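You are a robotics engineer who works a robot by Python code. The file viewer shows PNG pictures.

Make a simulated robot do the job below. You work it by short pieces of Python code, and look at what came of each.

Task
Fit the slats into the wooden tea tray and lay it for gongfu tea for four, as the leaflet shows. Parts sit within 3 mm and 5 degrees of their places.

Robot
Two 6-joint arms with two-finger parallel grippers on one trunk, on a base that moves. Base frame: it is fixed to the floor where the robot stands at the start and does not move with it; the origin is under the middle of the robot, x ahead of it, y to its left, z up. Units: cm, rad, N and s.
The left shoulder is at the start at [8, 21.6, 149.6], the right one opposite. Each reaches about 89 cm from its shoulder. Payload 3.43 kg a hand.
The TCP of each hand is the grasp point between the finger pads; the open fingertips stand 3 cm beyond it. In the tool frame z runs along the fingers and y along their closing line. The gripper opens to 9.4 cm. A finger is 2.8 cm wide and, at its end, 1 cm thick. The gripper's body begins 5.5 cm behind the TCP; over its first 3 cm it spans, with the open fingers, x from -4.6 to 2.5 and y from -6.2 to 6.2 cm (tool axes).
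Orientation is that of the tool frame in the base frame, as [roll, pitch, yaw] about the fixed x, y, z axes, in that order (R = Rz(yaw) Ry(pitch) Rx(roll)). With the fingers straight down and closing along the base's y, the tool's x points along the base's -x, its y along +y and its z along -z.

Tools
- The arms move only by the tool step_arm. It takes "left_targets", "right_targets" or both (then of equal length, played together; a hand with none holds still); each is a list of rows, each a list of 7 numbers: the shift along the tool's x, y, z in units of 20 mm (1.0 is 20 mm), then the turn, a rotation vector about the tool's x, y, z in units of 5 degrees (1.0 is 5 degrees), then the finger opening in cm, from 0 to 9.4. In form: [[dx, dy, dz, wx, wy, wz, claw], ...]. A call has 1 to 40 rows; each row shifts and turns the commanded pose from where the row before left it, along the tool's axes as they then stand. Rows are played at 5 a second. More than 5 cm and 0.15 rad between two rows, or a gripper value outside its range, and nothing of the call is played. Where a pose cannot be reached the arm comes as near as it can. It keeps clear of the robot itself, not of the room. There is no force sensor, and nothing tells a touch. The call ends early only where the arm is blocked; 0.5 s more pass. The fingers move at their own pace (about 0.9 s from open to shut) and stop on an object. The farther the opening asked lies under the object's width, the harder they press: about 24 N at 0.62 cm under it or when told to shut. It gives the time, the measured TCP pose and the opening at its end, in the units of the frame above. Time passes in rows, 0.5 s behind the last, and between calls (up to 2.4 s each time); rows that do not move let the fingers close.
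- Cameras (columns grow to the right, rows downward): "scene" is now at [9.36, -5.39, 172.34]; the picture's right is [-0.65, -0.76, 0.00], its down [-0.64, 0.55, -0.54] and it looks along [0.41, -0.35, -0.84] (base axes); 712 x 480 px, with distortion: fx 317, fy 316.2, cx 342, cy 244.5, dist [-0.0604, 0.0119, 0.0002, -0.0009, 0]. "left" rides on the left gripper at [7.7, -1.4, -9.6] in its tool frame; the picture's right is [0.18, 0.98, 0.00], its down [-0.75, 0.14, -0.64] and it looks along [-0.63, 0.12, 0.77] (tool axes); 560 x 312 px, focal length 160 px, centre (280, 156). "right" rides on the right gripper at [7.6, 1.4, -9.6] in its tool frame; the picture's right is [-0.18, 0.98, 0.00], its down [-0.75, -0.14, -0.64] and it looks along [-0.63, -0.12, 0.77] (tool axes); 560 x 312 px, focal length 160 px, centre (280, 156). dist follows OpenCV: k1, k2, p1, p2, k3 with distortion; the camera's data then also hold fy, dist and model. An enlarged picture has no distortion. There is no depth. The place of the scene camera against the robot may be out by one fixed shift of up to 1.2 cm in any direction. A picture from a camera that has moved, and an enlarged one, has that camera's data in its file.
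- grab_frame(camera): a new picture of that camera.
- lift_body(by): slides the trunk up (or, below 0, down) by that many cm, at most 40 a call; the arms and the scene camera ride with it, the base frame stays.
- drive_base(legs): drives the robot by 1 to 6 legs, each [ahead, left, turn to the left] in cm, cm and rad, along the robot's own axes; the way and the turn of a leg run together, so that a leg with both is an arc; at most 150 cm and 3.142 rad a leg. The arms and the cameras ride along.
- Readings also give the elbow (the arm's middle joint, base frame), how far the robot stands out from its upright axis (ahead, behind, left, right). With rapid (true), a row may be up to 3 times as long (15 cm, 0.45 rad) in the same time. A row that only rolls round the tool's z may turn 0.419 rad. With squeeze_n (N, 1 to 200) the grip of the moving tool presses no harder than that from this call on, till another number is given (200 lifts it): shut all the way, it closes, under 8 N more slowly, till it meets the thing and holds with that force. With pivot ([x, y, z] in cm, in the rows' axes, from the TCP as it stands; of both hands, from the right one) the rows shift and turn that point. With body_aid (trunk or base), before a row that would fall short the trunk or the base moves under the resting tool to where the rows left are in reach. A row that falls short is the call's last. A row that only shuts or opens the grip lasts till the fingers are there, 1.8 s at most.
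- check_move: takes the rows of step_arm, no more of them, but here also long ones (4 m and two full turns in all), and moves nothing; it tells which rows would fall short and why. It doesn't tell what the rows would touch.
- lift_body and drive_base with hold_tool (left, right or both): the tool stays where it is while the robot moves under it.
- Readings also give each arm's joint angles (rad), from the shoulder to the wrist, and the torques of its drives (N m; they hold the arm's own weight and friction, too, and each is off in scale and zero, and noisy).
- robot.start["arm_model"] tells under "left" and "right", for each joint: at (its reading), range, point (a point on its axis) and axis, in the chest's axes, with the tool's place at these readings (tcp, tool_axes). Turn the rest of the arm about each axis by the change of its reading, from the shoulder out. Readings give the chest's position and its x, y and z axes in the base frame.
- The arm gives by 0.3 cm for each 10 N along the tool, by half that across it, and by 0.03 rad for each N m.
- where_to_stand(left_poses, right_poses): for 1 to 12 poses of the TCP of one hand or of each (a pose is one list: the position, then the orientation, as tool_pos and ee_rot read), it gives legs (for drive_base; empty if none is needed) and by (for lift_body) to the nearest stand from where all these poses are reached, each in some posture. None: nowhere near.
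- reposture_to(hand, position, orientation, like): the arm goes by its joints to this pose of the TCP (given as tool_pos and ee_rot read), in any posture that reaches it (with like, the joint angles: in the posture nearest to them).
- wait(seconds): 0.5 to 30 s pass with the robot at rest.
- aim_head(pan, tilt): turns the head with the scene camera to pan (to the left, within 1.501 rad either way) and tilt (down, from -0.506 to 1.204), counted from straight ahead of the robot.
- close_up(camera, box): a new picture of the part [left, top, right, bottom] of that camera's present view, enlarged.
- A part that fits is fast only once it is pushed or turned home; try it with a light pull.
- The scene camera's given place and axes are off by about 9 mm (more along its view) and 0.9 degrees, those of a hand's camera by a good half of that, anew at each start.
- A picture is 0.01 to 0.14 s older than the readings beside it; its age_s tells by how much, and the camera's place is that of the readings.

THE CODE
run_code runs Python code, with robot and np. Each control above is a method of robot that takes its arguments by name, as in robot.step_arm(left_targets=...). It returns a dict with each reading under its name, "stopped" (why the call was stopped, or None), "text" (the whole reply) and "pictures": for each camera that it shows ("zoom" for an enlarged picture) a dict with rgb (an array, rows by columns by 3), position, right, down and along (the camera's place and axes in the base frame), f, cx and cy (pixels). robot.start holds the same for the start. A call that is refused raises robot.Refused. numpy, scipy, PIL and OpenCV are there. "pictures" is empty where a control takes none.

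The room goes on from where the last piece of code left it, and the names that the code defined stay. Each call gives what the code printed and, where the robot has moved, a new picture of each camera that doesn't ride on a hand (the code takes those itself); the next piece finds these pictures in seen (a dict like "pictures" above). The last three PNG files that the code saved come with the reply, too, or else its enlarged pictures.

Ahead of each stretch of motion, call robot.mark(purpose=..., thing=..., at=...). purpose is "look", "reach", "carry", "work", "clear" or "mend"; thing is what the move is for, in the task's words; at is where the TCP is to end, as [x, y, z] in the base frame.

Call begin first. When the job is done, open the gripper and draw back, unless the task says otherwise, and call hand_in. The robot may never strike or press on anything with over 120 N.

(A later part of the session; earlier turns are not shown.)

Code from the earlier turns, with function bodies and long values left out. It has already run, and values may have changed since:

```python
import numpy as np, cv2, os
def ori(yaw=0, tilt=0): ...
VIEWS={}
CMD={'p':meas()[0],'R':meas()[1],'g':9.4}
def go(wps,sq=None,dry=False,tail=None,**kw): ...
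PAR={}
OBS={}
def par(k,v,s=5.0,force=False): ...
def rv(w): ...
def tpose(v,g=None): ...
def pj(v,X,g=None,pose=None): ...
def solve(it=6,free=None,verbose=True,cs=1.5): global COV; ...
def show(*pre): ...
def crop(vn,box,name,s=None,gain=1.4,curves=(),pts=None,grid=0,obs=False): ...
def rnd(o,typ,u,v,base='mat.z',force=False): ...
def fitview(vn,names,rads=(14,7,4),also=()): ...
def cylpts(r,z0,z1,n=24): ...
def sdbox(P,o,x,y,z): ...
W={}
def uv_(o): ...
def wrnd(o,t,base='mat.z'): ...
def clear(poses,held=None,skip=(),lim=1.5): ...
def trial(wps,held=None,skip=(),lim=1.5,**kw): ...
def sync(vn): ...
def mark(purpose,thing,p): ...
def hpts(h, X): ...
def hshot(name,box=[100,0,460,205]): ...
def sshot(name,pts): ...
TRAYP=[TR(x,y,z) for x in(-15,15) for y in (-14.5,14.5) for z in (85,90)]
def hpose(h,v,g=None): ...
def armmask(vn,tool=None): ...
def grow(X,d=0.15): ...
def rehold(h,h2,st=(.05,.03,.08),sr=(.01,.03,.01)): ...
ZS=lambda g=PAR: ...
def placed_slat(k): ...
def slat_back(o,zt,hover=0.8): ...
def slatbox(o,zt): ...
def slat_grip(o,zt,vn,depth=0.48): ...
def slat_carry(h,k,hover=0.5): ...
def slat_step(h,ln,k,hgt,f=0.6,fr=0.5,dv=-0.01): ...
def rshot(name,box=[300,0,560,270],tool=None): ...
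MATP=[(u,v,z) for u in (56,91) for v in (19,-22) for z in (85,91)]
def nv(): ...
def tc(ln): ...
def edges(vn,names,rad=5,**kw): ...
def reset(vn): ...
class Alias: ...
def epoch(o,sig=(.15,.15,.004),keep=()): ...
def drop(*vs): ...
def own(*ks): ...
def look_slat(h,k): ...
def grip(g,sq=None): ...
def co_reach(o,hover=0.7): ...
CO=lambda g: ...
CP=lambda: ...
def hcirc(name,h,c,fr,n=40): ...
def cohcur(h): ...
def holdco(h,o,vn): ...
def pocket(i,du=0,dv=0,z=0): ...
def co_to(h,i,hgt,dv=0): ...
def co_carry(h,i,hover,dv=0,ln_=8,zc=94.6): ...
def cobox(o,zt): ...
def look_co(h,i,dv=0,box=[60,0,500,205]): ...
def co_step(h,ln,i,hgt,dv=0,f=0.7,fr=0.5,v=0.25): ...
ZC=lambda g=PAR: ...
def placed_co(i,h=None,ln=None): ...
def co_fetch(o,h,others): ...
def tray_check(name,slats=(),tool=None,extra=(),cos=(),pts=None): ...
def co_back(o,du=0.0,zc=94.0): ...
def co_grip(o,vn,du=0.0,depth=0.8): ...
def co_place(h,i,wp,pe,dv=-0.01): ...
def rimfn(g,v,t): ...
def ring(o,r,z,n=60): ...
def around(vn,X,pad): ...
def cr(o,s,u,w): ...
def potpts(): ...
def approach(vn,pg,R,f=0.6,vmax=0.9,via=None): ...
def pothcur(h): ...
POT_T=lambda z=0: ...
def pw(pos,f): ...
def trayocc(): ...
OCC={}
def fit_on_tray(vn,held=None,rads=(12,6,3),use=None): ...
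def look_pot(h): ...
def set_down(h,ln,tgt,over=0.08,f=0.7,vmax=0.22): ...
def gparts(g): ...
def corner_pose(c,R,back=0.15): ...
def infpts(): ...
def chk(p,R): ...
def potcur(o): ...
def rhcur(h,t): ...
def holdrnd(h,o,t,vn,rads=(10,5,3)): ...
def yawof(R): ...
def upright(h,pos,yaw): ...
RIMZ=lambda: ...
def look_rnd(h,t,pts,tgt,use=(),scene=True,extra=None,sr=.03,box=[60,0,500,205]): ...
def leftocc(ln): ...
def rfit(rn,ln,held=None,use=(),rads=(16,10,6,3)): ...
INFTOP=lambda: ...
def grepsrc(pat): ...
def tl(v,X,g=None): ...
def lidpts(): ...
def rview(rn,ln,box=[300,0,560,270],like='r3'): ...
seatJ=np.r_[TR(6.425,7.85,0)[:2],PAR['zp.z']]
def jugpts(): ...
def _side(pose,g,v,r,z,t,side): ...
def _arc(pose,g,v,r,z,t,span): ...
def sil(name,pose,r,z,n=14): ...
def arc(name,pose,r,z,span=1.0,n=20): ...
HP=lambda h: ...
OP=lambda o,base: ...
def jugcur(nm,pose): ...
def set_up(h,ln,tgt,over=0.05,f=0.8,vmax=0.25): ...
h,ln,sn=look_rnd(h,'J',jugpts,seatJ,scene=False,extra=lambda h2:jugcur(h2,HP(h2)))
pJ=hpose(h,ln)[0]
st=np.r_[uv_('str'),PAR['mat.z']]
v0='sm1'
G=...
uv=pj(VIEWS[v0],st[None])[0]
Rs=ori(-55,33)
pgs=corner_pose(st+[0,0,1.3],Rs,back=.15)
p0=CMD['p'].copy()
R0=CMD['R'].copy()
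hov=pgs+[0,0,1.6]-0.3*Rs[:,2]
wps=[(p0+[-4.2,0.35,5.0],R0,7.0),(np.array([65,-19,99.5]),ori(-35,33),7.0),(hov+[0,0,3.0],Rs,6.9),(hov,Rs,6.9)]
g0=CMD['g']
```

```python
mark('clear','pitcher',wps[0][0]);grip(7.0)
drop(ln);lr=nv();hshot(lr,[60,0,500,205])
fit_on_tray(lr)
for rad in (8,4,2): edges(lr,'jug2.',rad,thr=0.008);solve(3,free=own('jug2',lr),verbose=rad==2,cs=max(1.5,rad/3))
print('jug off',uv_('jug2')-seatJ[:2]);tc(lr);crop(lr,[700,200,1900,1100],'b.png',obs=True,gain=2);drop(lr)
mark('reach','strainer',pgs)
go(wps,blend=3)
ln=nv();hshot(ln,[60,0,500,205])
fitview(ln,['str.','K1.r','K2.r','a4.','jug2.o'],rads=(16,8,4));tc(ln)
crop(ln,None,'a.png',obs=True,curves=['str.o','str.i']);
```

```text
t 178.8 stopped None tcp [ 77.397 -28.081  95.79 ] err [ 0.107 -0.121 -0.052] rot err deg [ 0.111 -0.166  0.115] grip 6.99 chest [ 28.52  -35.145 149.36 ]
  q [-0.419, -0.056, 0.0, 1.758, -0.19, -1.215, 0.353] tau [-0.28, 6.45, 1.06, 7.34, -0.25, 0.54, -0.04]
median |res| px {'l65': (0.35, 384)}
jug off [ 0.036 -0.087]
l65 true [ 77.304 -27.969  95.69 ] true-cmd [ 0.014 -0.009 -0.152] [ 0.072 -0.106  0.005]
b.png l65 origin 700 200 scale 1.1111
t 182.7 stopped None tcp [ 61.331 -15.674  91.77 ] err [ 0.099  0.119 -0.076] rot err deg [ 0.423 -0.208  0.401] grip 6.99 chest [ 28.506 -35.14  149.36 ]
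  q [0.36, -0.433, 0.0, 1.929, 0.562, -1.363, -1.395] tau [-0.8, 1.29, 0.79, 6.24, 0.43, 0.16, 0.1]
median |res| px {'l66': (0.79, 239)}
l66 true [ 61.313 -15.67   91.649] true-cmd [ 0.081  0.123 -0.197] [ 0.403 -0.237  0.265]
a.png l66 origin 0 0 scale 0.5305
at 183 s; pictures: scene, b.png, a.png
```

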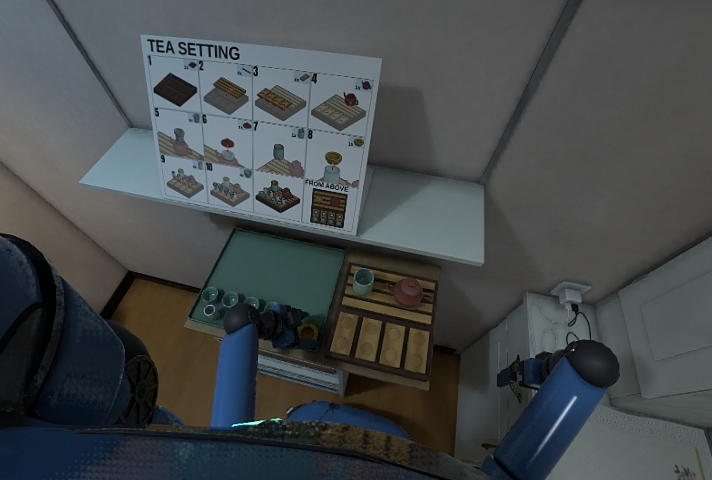

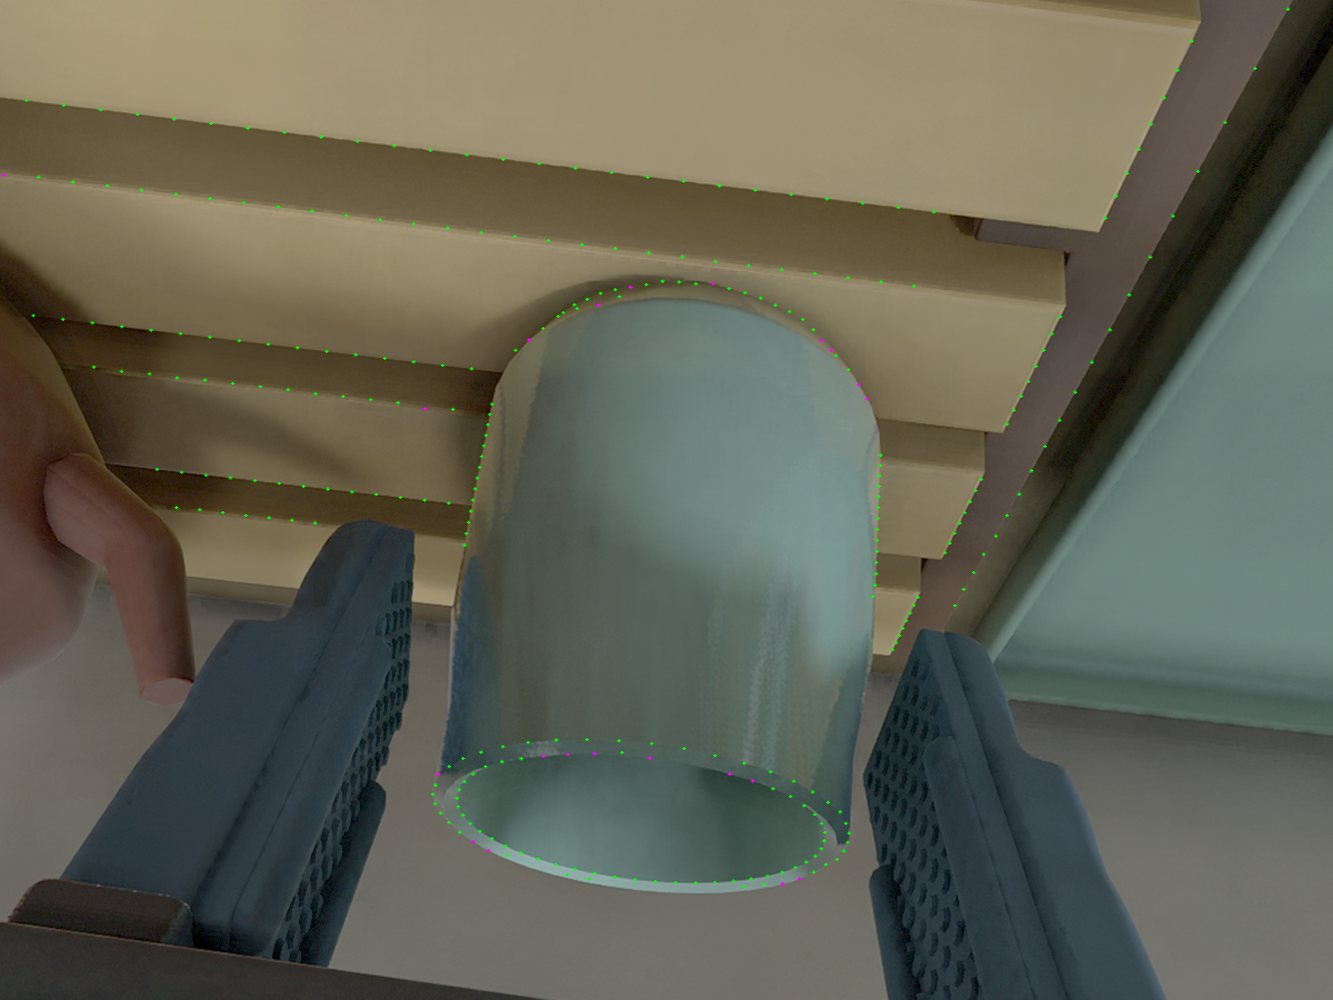

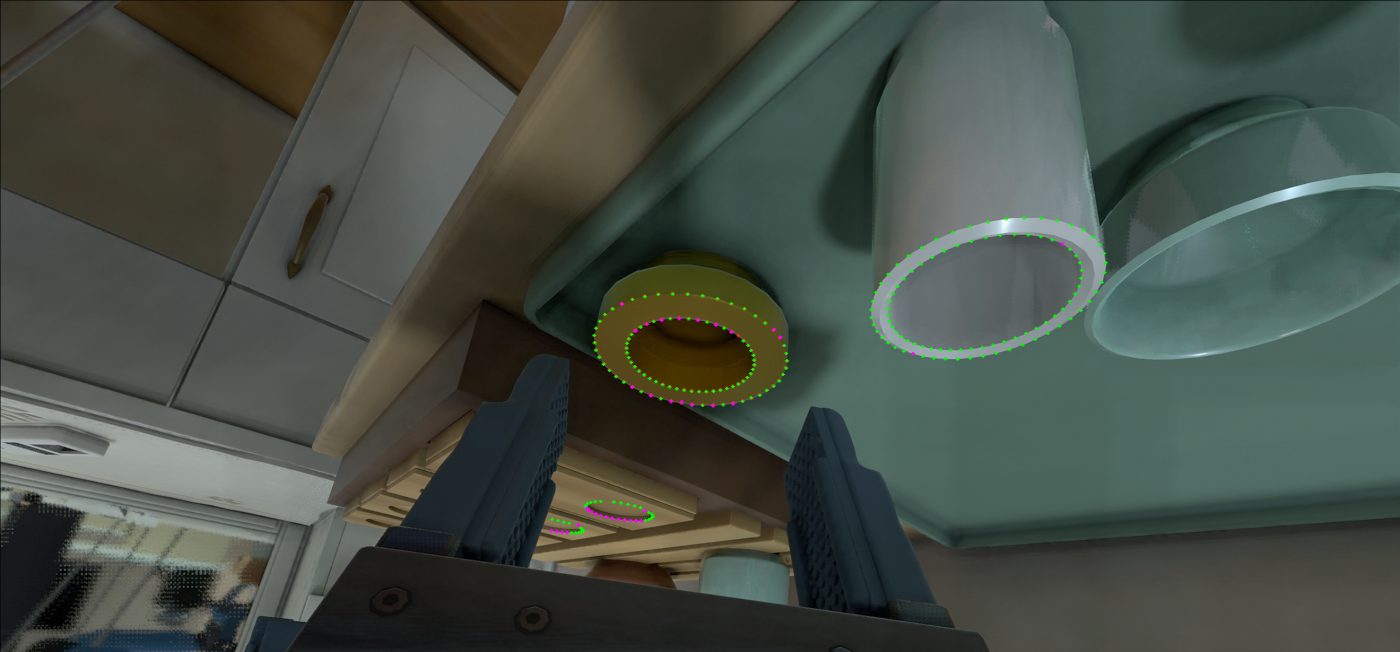

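```python
par('S.hb',1.1,.15,True);par('S.rb',2.15,.2,True)
def strcur(nm,pose): arc(nm+'.c',pose,'S.ro','S.hb',1.1);arc(nm+'.f',pose,'S.rb',-0.09,0.5)
strcur('str',OP('str','mat.z'))
OBS.pop((ln,'K1.rf'),None);OBS.pop((ln,'K1.rn'),None);OBS.pop((ln,'K2.rf'),None);OBS.pop((ln,'K2.rn'),None)
for rad in (8,4,3): edges(ln,['str.','a4.','b4.'],rad,thr=0.008);solve(3,free=own(ln,'S.hb','S.rb'),verbose=rad==3,cs=max(1.5,rad/3))
show('S.');tc(ln)
crop(ln,[950,380,1600,850],'a.png',obs=True,curves=['str.o','str.c','str.f'],gain=2);
sn='s'+ln;sshot(sn,TRAYP);armmask(sn,ln);fit_on_tray(sn,rads=(6,3))
for rad in (4,2): edges(sn,['jug2.o','jug2.i','lid2.'],rad)
J2=uv_('jug2').copy();L2=uv_('lid2').copy()
solve(3,free=own('jug2','lid2'));print('jug',uv_('jug2')-seatJ[:2],'lid',uv_('lid2')-uv_('pot2'),uv_('lid2')-L2)
crop(sn,None,'b.png',obs=True,gain=1.8);
```

```text
median |res| px {'l66': (0.5, 268)}
S.ro=2.889  S.ri=1.939  S.h=2.020  S.hb=1.115(0.012)  S.rb=2.117(0.012)
l66 true [ 61.318 -15.674  91.637] true-cmd [ 0.086  0.119 -0.209] [ 0.463 -0.128  0.269]
a.png l66 origin 950 380 scale 2.1277
median |res| px {'sl66': (0.22, 187)}
jug [ 0.013 -0.079] lid [-0.014 -0.064] [ 0.02  -0.002]
b.png sl66 origin 0 0 scale 1.2626
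at 183 s; pictures: a.png, b.png
```

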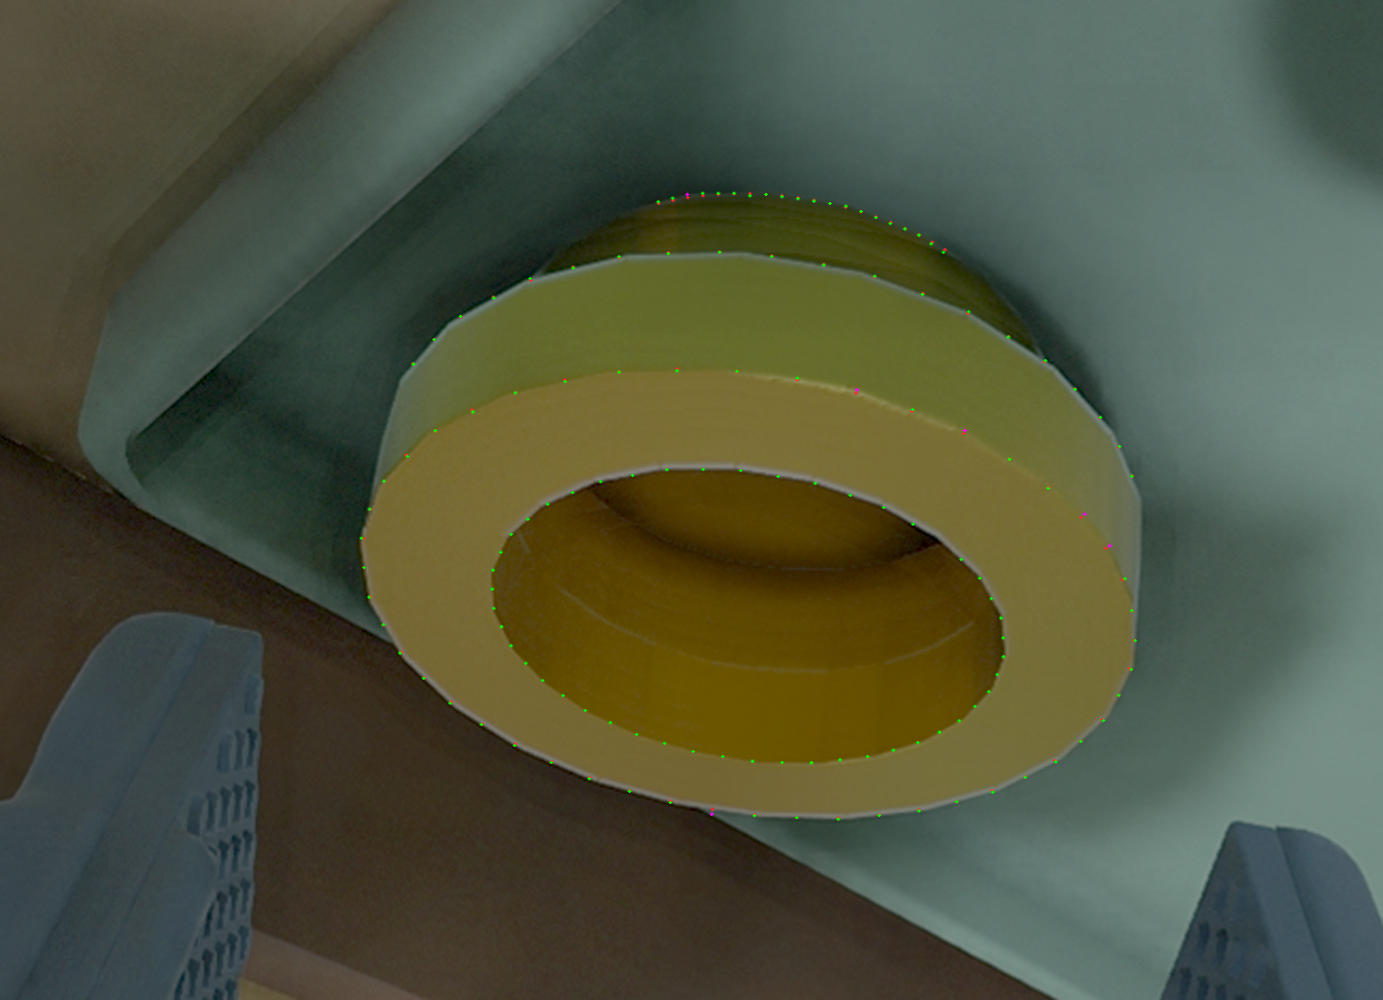

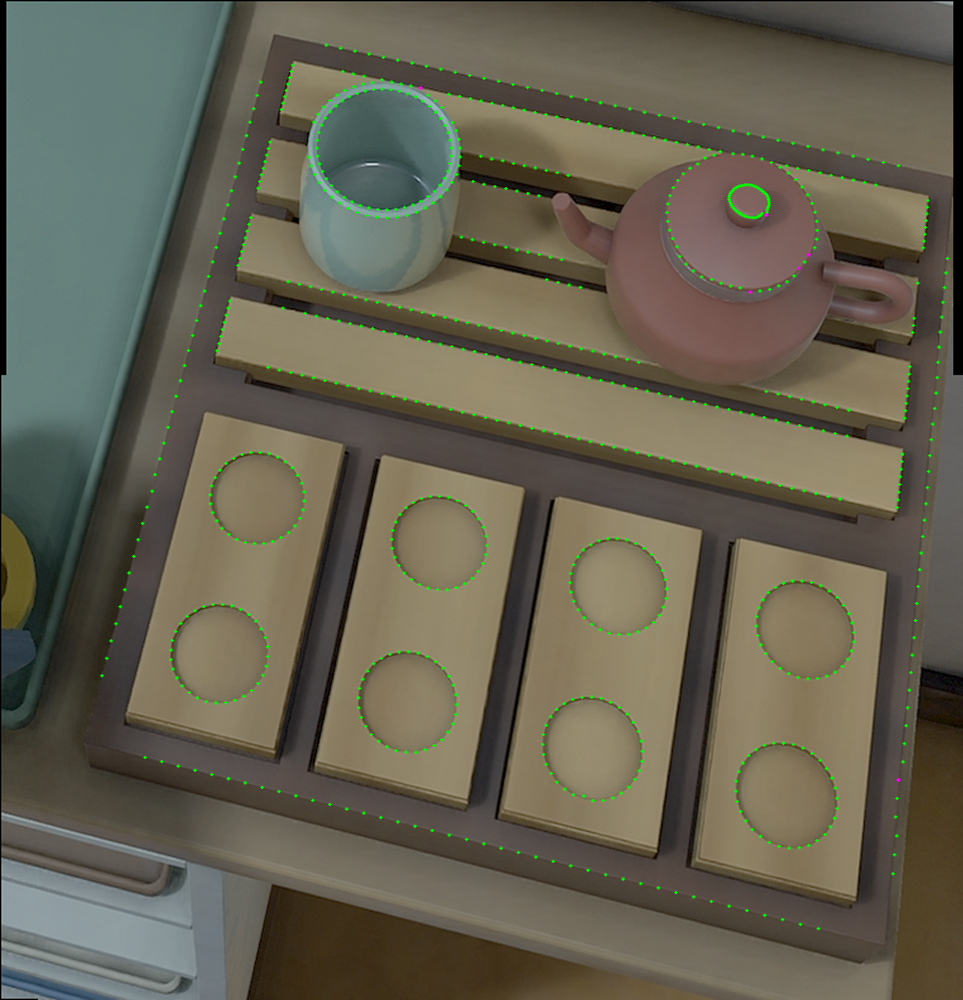

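```python
drop(sn)
approach(ln,pgs,Rs,vmax=0.8)
drop(ln);ln=nv();hshot(ln,[60,0,500,205])
fitview(ln,['str.','a4.','b4.'],rads=(16,8,4));tc(ln)
p,R=tpose(ln);print('off',p-pgs,'flange mid in tool',R.T@(st+[0,0,1.65]-p))
crop(ln,[700,300,1900,1100],'a.png',obs=True,gain=2);
```

```text
t 183.5 stopped None tcp [ 61.397 -16.017  90.01 ] err [ 0.071 -0.09   0.016] rot err deg [-0.091 -0.274 -0.155] grip 6.99 chest [ 28.497 -35.144 149.36 ]
  q [0.358, -0.421, 0.0, 1.864, 0.578, -1.325, -1.429] tau [0.83, 0.93, 1.12, 6.39, 0.67, -0.15, 0.03]
median |res| px {'l67': (0.57, 257)}
l67 true [ 61.322 -15.92   89.938] true-cmd [-0.004  0.007 -0.056] [-0.06  -0.198 -0.216]
off [-0.004  0.007 -0.056] flange mid in tool [ 1.055 -0.005  2.943]
a.png l67 origin 700 300 scale 1.1667
at 184 s; pictures: scene, a.png
```

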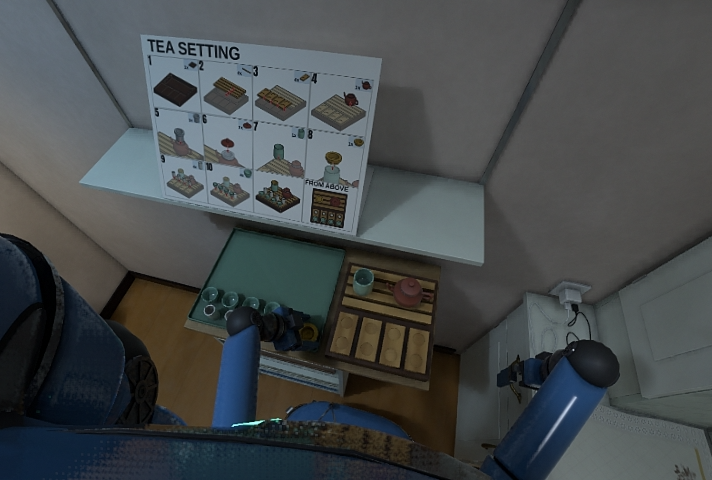

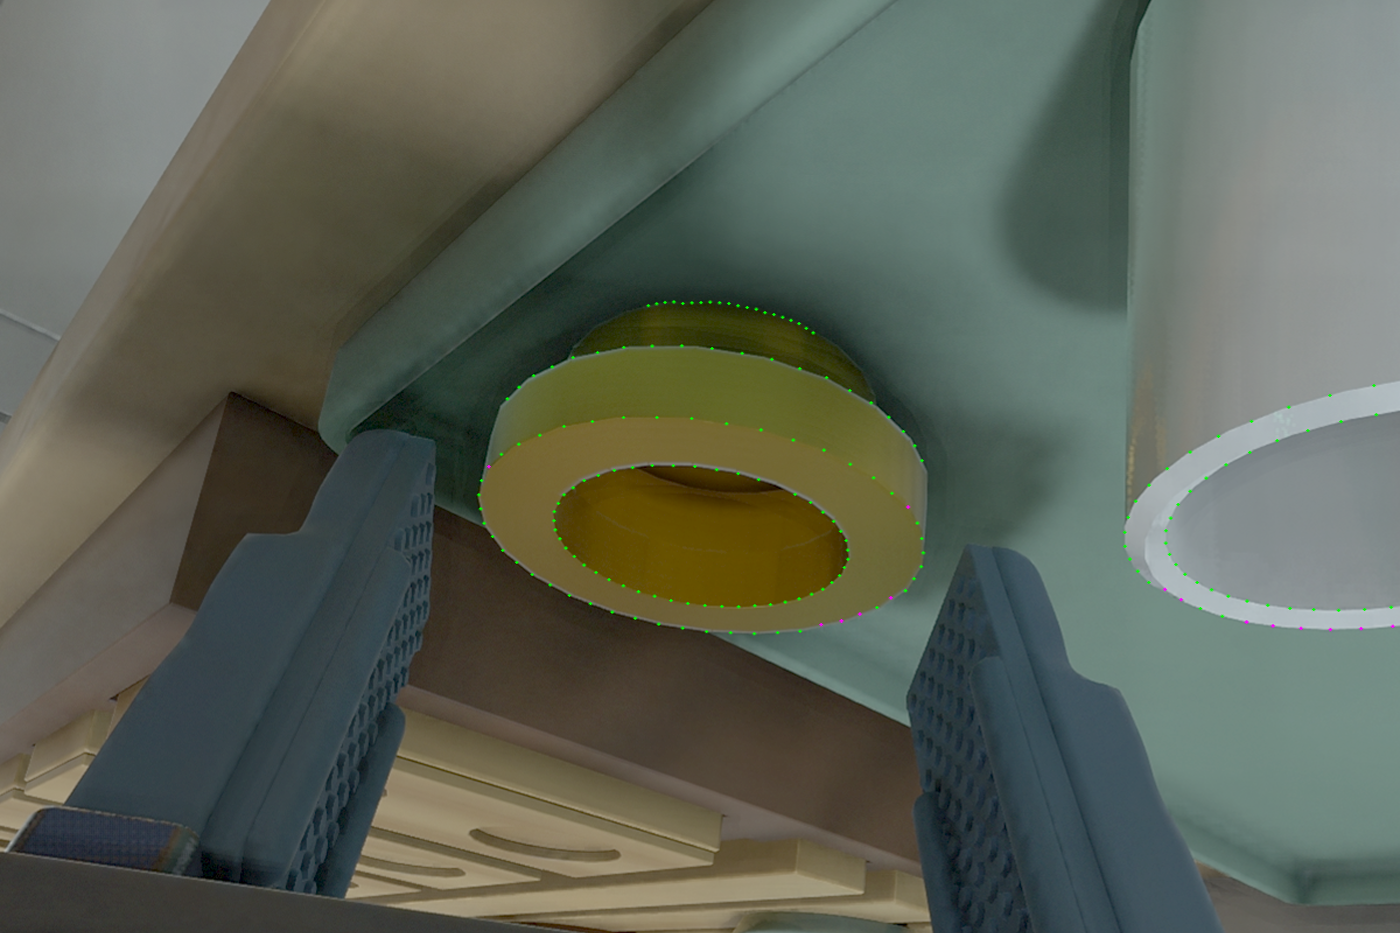

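```python
grip(5.0,sq=12)
drop([ln]);ln=nv();hshot(ln,[60,0,500,205])
fitview(ln,['a4.','b4.'],rads=(16,8,4));tc(ln)
h='S0h';strcur(h,HP(h));holdrnd(h,'str','S',ln)
def strpts(): return np.vstack([cylpts(2.15,-0.09,1.11),cylpts(2.9,1.11,2.02)])
crop(ln,[900,450,1750,1000],'a.png',obs=True,gain=2)
JTOP=lambda:PAR['zp.z']+PAR['J.h']
seatS=np.r_[uv_('jug2'),JTOP()-PAR['S.hb']]
ph,Rh=upright(h,seatS+[0,0,1.7],-5)
sync(ln);p0=CMD['p'].copy();R0=CMD['R'].copy()
wps=[(p0+[0.6,0.3,7.0],R0),(ph+[-6.0,4.5,1.2],upright(h,seatS,-15)[1]),(ph+[0,0,0.9],Rh),(ph,Rh)]
trial(wps,held=hpts(h,strpts()),blend=3.0,lim=3.0,vmax=2.6)
```

```text
t 184.7 stopped None tcp [ 61.471 -15.962  90.07 ] err [ 0.145 -0.035  0.076] rot err deg [-0.091 -0.274 -0.155] grip 5.77 chest [ 28.488 -35.148 149.36 ]
  q [0.358, -0.419, 0.0, 1.866, 0.578, -1.326, -1.428] tau [-0.09, 0.31, 1.33, 6.81, 0.48, 0.01, -0.03]
median |res| px {'l68': (1.43, 54)}
l68 true [ 61.595 -15.937  90.039] true-cmd [ 0.269 -0.01   0.045] [-0.187 -0.124 -0.175]
median |res| px {'l68': (0.86, 92)}
S0h.tx=2.202(0.023)  S0h.rx=0.005(0.004)  S0h.ty=-0.125(0.014)  S0h.ry=-0.024(0.004)  S0h.tz=4.105(0.043)  S0h.rz=-0.000(0.001)
moved [-0.013  0.173  0.151] tilt [-1.363 -0.306]
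a.png l68 origin 900 450 scale 1.6471
16 rows; ik err 0.0 q5 min -1.49 q6 -1.41 0.32 q4 0.57 | {'fingers-mat': (2.18, 0), 'held-mat': (0.84, 0), 'fingers-tray': (2.44, 0), 'fingers-rimR': (1.82, 0), 'held-rimR': (1.18, 0), 'fingers-rimN': (1.84, 0), 'held-rimN': (1.54, 0), 'held-jug2': (0.49, 15), 'fingers-jug2': (1.72, 15), 'body-shelf': (2.81, 14), 'wrist-shelf': (2.7, 14), 'forearm-shelf': (2.51, 14)}
every row is in reach
at 185 s; pictures: scene, a.png
```

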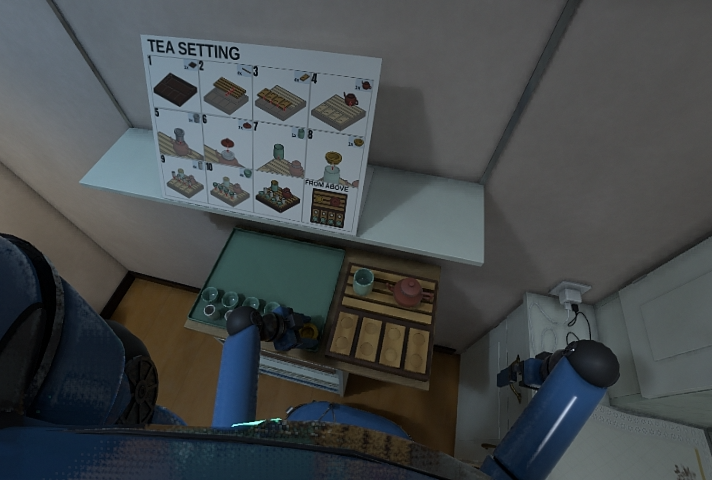

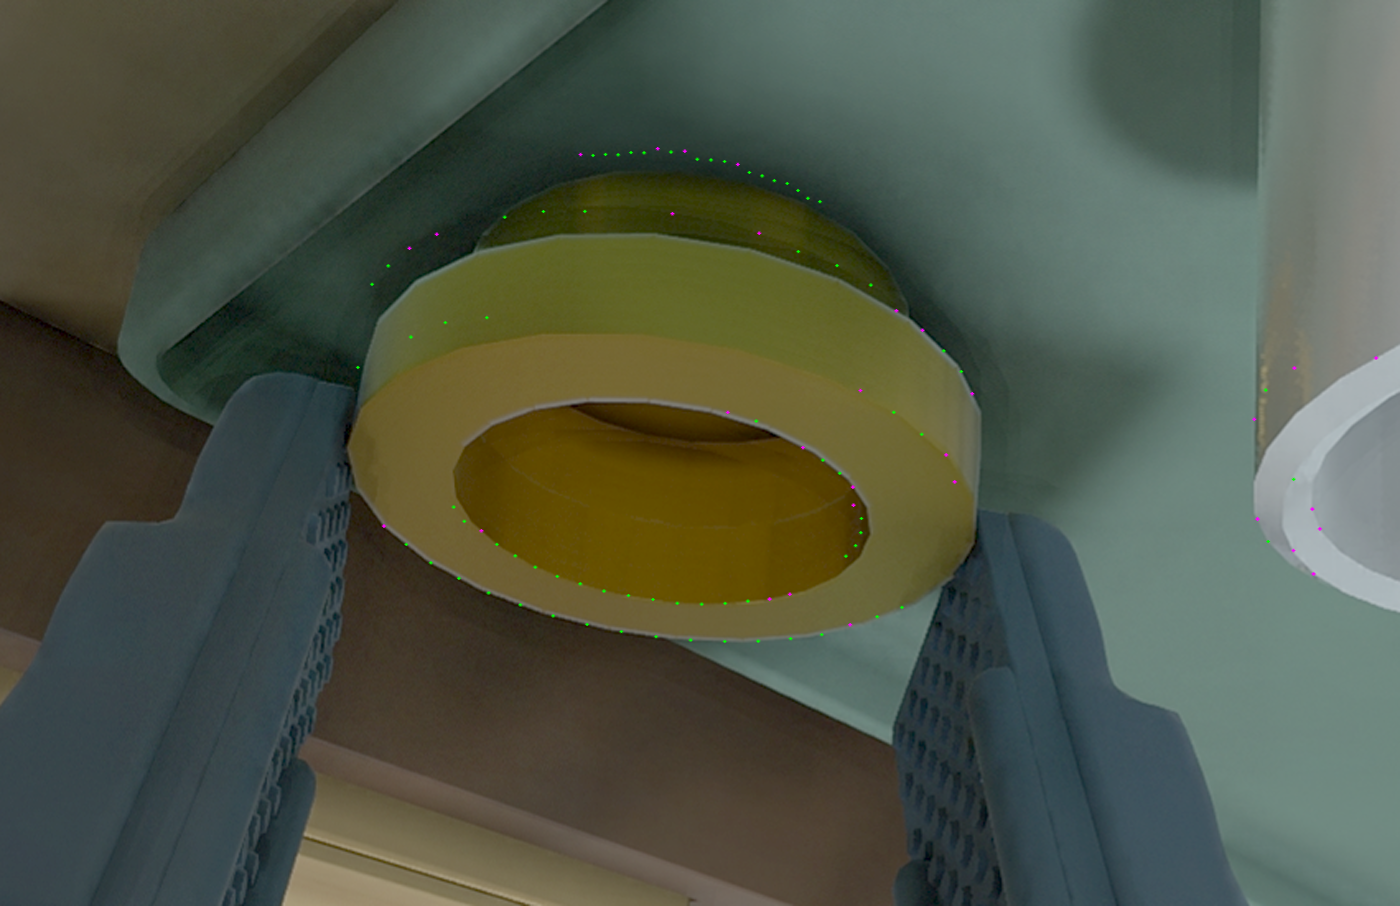

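```python
def like(vn,v0):
    for k in 'tx ty tz rx ry rz'.split(): PAR[f'{vn}.{k}']=PAR[f'{v0}.{k}']
drop(ln);like(ln,'l67');tc(ln)
crop(ln,None,'b.png',curves=['a4.o','a4.i','b4.o','str.o','str.c','K1.rf'])
fitview(ln,['a4.','b4.'],rads=(12,8,4));tc(ln)
holdrnd(h,'str','S',ln,rads=(16,10,5,3))
crop(ln,[900,450,1750,1000],'a.png',obs=True,gain=2);
```

```text
l68 true [ 61.439 -15.861  90.017] true-cmd [-0.156  0.075 -0.022] [ 0.13  -0.071 -0.036]
b.png l68 origin 0 0 scale 0.5305
median |res| px {'l68': (0.64, 123)}
l68 true [ 61.381 -15.915  90.008] true-cmd [-0.214  0.022 -0.032] [ 0.03  -0.119  0.069]
median |res| px {'l68': (0.31, 122)}
S0h.tx=2.012(0.018)  S0h.rx=-0.001(0.003)  S0h.ty=-0.012(0.011)  S0h.ry=0.002(0.003)  S0h.tz=4.356(0.032)  S0h.rz=-0.000(0.001)
moved [0.045 0.019 0.014] tilt [0.135 0.08 ]
a.png l68 origin 900 450 scale 1.6471
at 185 s; pictures: b.png, a.png
```

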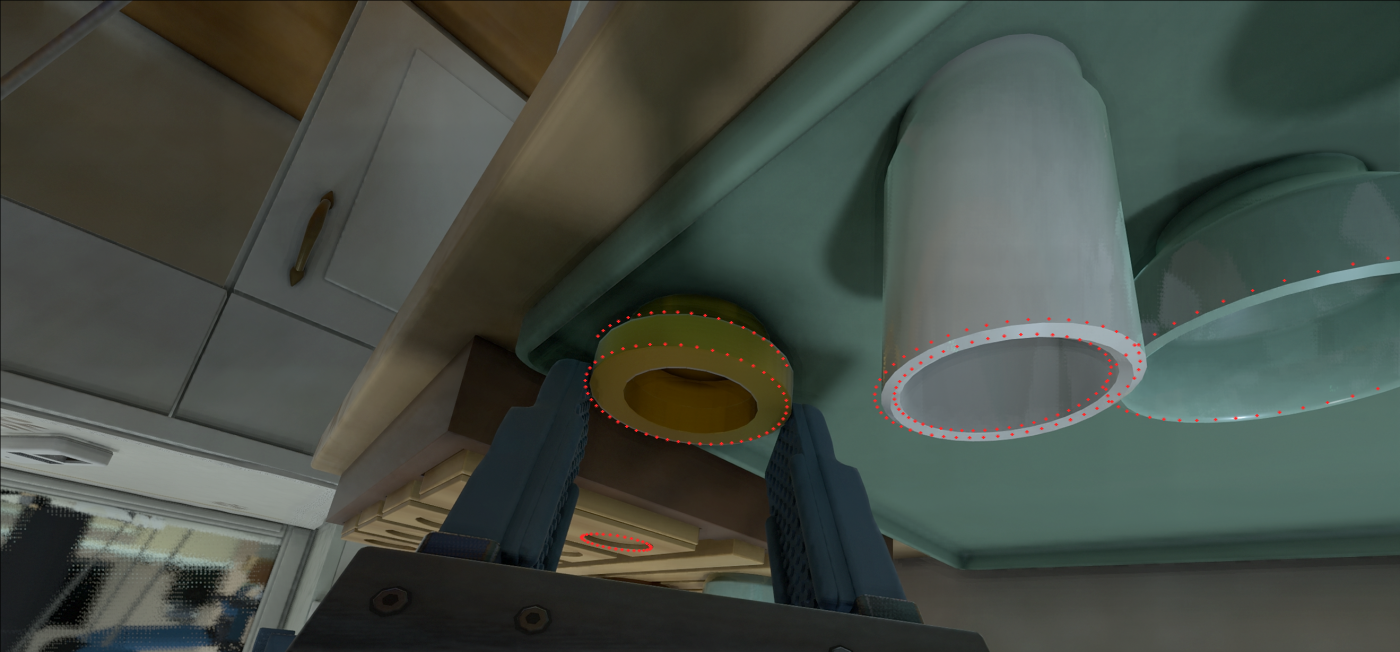

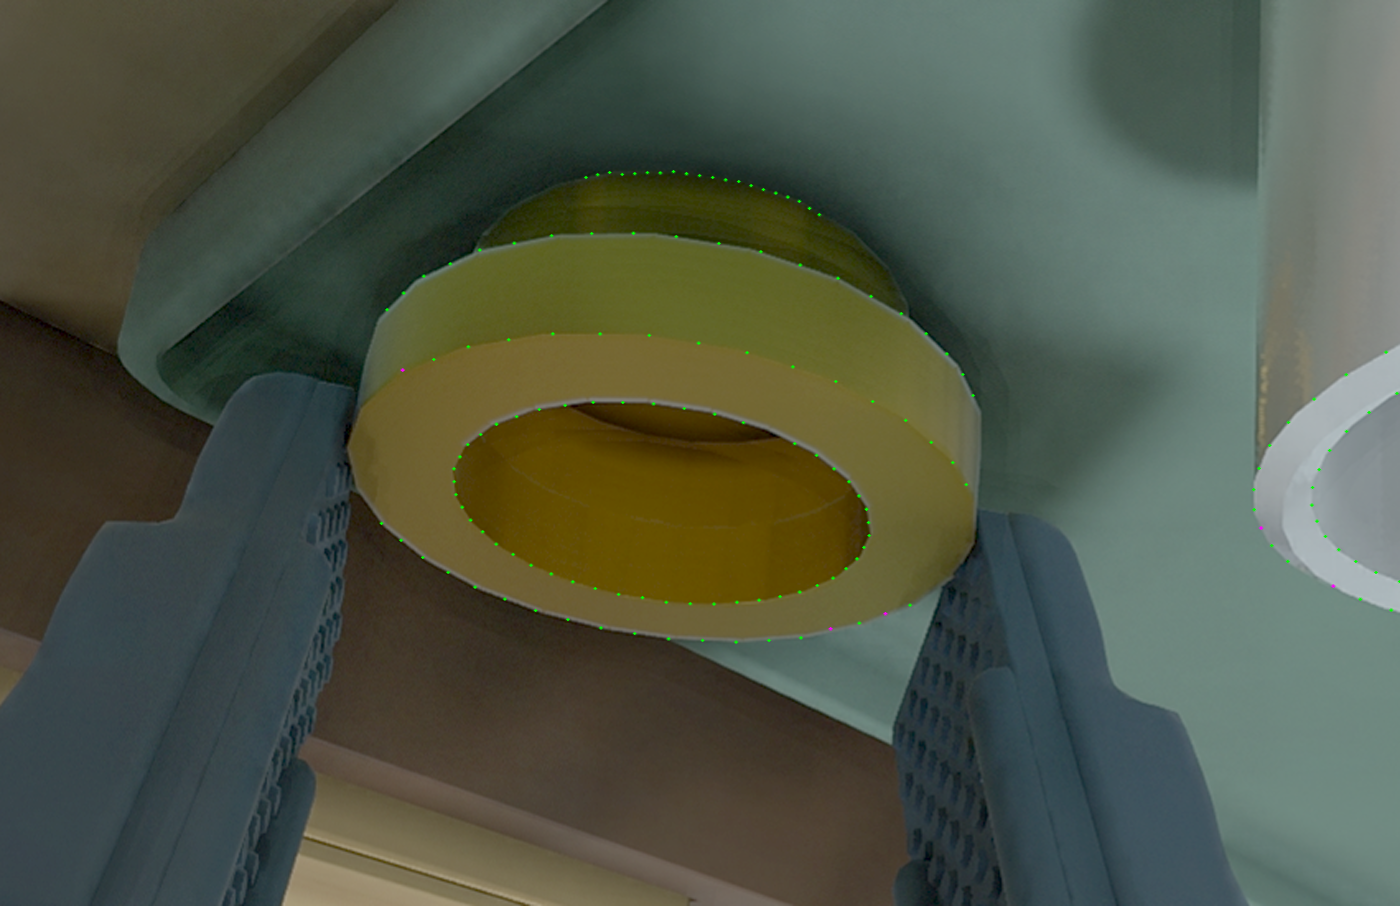

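```python
ph,Rh=upright(h,seatS+[0,0,1.7],-5)
sync(ln);p0=CMD['p'].copy();R0=CMD['R'].copy()
wps=[(p0+[0.6,0.3,7.0],R0),(ph+[-6.0,4.5,1.2],upright(h,seatS,-15)[1]),(ph+[0,0,0.8],Rh),(ph,Rh)]
trial(wps,held=hpts(h,strpts()),blend=3.0,lim=3.0,vmax=2.4)
mark('carry','strainer',ph-[0,0,1.7])
drop(ln)
go(wps,blend=3.0,vmax=2.4)
h,ln,sn=look_rnd(h,'S',strpts,seatS,use=['jug2.o','jug2.s','jug2.f','lid2.o'],scene=True,extra=lambda h2:strcur(h2,HP(h2)))
crop(ln,[800,200,1900,1100],'a.png',obs=True,curves=['jug2.i'],gain=2);
```

```text
16 rows; ik err 0.0 q5 min -1.48 q6 -1.42 0.33 q4 0.58 | {'fingers-mat': (2.13, 0), 'held-mat': (0.74, 0), 'fingers-tray': (2.45, 0), 'fingers-rimR': (1.79, 0), 'held-rimR': (0.98, 0), 'fingers-rimN': (1.65, 0), 'held-rimN': (1.58, 0), 'held-jug2': (0.49, 15), 'fingers-jug2': (1.87, 15)}
every row is in reach
t 188.5 stopped None tcp [ 77.487 -28.063 100.97 ] err [ 0.086 -0.106 -0.18 ] rot err deg [-0.015  0.337 -0.103] grip 5.77 chest [ 28.51  -35.149 149.36 ]
  q [-0.426, -0.07, 0.0, 1.92, -0.195, -1.306, 0.339] tau [-0.28, 5.77, 0.84, 7.11, -0.38, 0.73, 0.13]
median |res| px {'l69': (0.32, 380), 'sl69': (0.24, 575)}
foot off [-0.146 -0.096  1.533] tilt [ 0.827 -0.309]
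Sl69.tx=2.061(0.018)  Sl69.rx=0.009(0.003)  Sl69.ty=-0.007(0.011)  Sl69.ry=0.007(0.003)  Sl69.tz=4.327(0.033)  Sl69.rz=-0.000(0.001)
l69 true [ 77.328 -28.071 100.987] true-cmd [-0.073 -0.115 -0.163] [ 0.116  0.195 -0.093]
a.png l69 origin 800 200 scale 1.1111
at 189 s; pictures: scene, a.png
```

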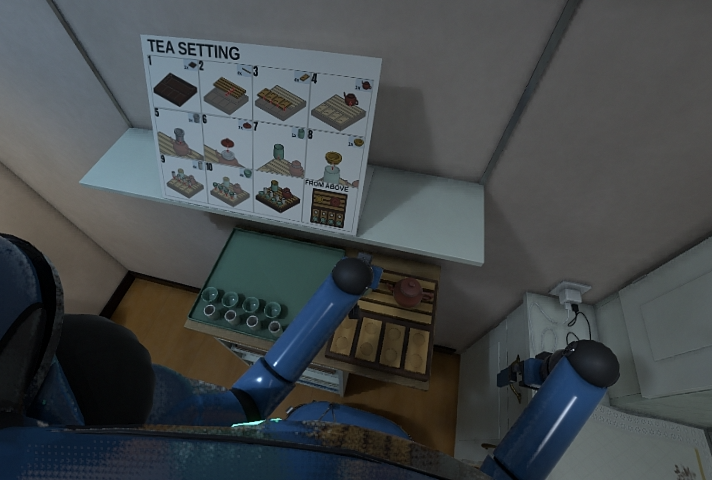

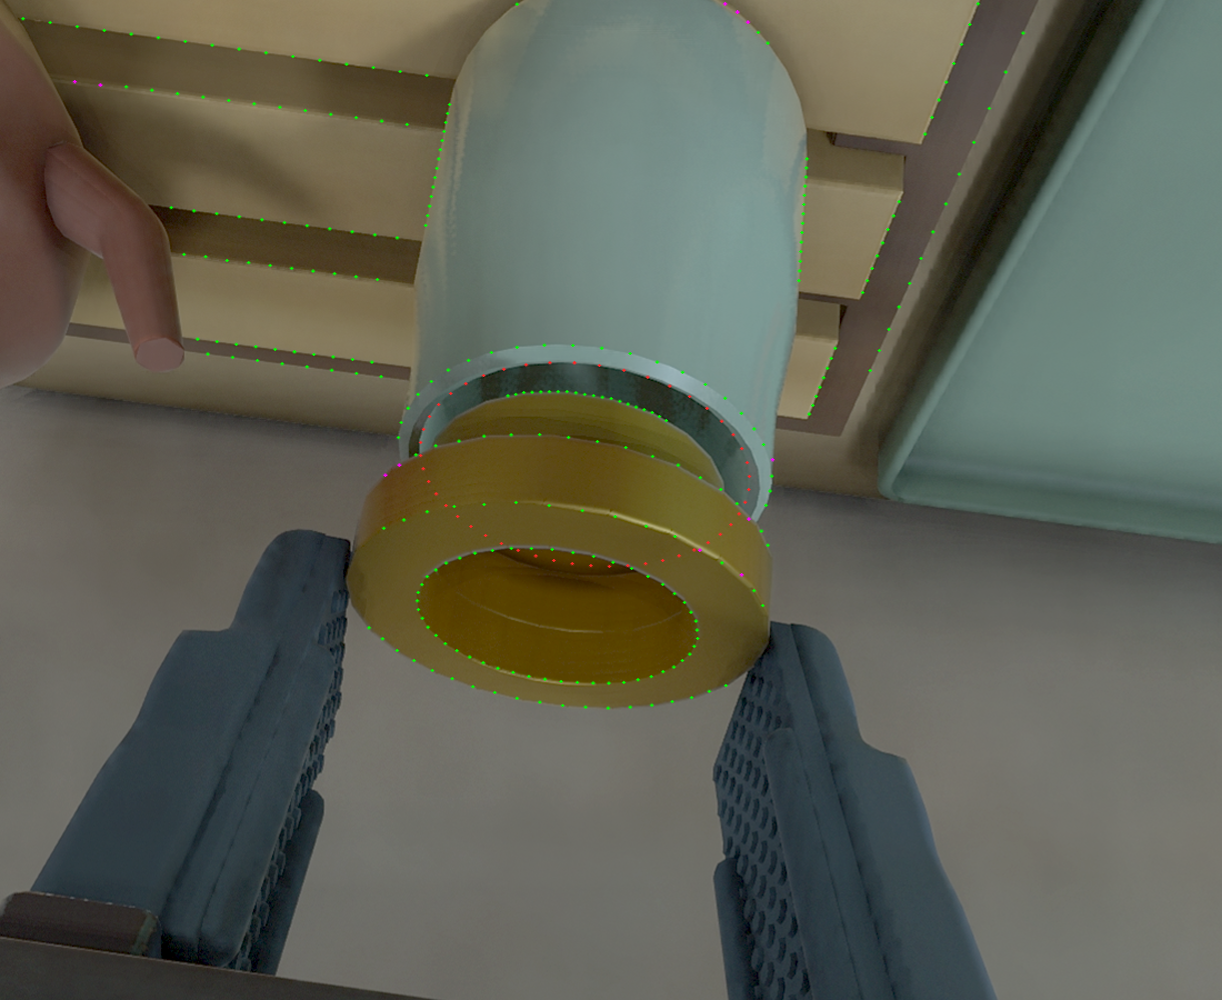

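```python
def set_up(h,ln,tgt,over=0.05,f=0.8,vmax=0.25,first=0.4,fr=0.9):
    p,R=hpose(h,ln);sync(ln);ax=np.cross(R[:,2],[0,0,1.]);Rc=rv(ax*fr)
    d=np.array(tgt)-p;print('move',d,'turn',np.degrees(ax))
    pt=p+Rc@(CMD['p']-p)+[f*d[0],f*d[1],0];Rt=Rc@CMD['R']
    go([(pt+[0,0,min(0,d[2]*first)],Rt),(pt+[0,0,d[2]-over],Rt)],vmax=vmax,blend=0.1)
set_up(h,ln,seatS+[0,0.02,0],over=0.06,f=0.75,vmax=0.35,first=0.15,fr=0.6)
drop(ln,sn)
h,ln,sn=look_rnd(h,'S',strpts,seatS,use=['jug2.s','jug2.f','lid2.o'],scene=False,extra=lambda h2:strcur(h2,HP(h2)))
crop(ln,[950,350,1700,950],'a.png',obs=True,curves=['jug2.o'],gain=2);
rview('r7',ln,box=[420,60,560,270]);crop('r7',None,'b.png',gain=2);
```

```text
move [ 0.146  0.116 -1.533] turn [-0.309 -0.827  0.   ]
t 189.8 stopped None tcp [ 77.606 -27.911  99.55 ] err [0.209 0.058 0.161] rot err deg [ 0.33  -0.02   0.154] grip 5.77 chest [ 28.52  -35.145 149.36 ]
  q [-0.424, -0.077, 0.0, 1.876, -0.204, -1.248, 0.347] tau [-0.18, 5.64, 0.9, 7.2, -0.35, 0.79, 0.0]
median |res| px {'l70': (0.36, 362)}
foot off [ 0.075 -0.023  0.05 ] tilt [ 0.294 -0.453]
Sl70.tx=2.026(0.025)  Sl70.rx=0.008(0.003)  Sl70.ty=-0.001(0.011)  Sl70.ry=0.006(0.003)  Sl70.tz=4.381(0.041)  Sl70.rz=-0.000(0.001)
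l70 true [ 77.453 -28.011  99.526] true-cmd [ 0.056 -0.042  0.137] [0.322 0.049 0.013]
a.png l70 origin 950 350 scale 1.6667
b.png r7 origin 0 0 scale 0.7943
at 190 s; pictures: scene, a.png, b.png
```

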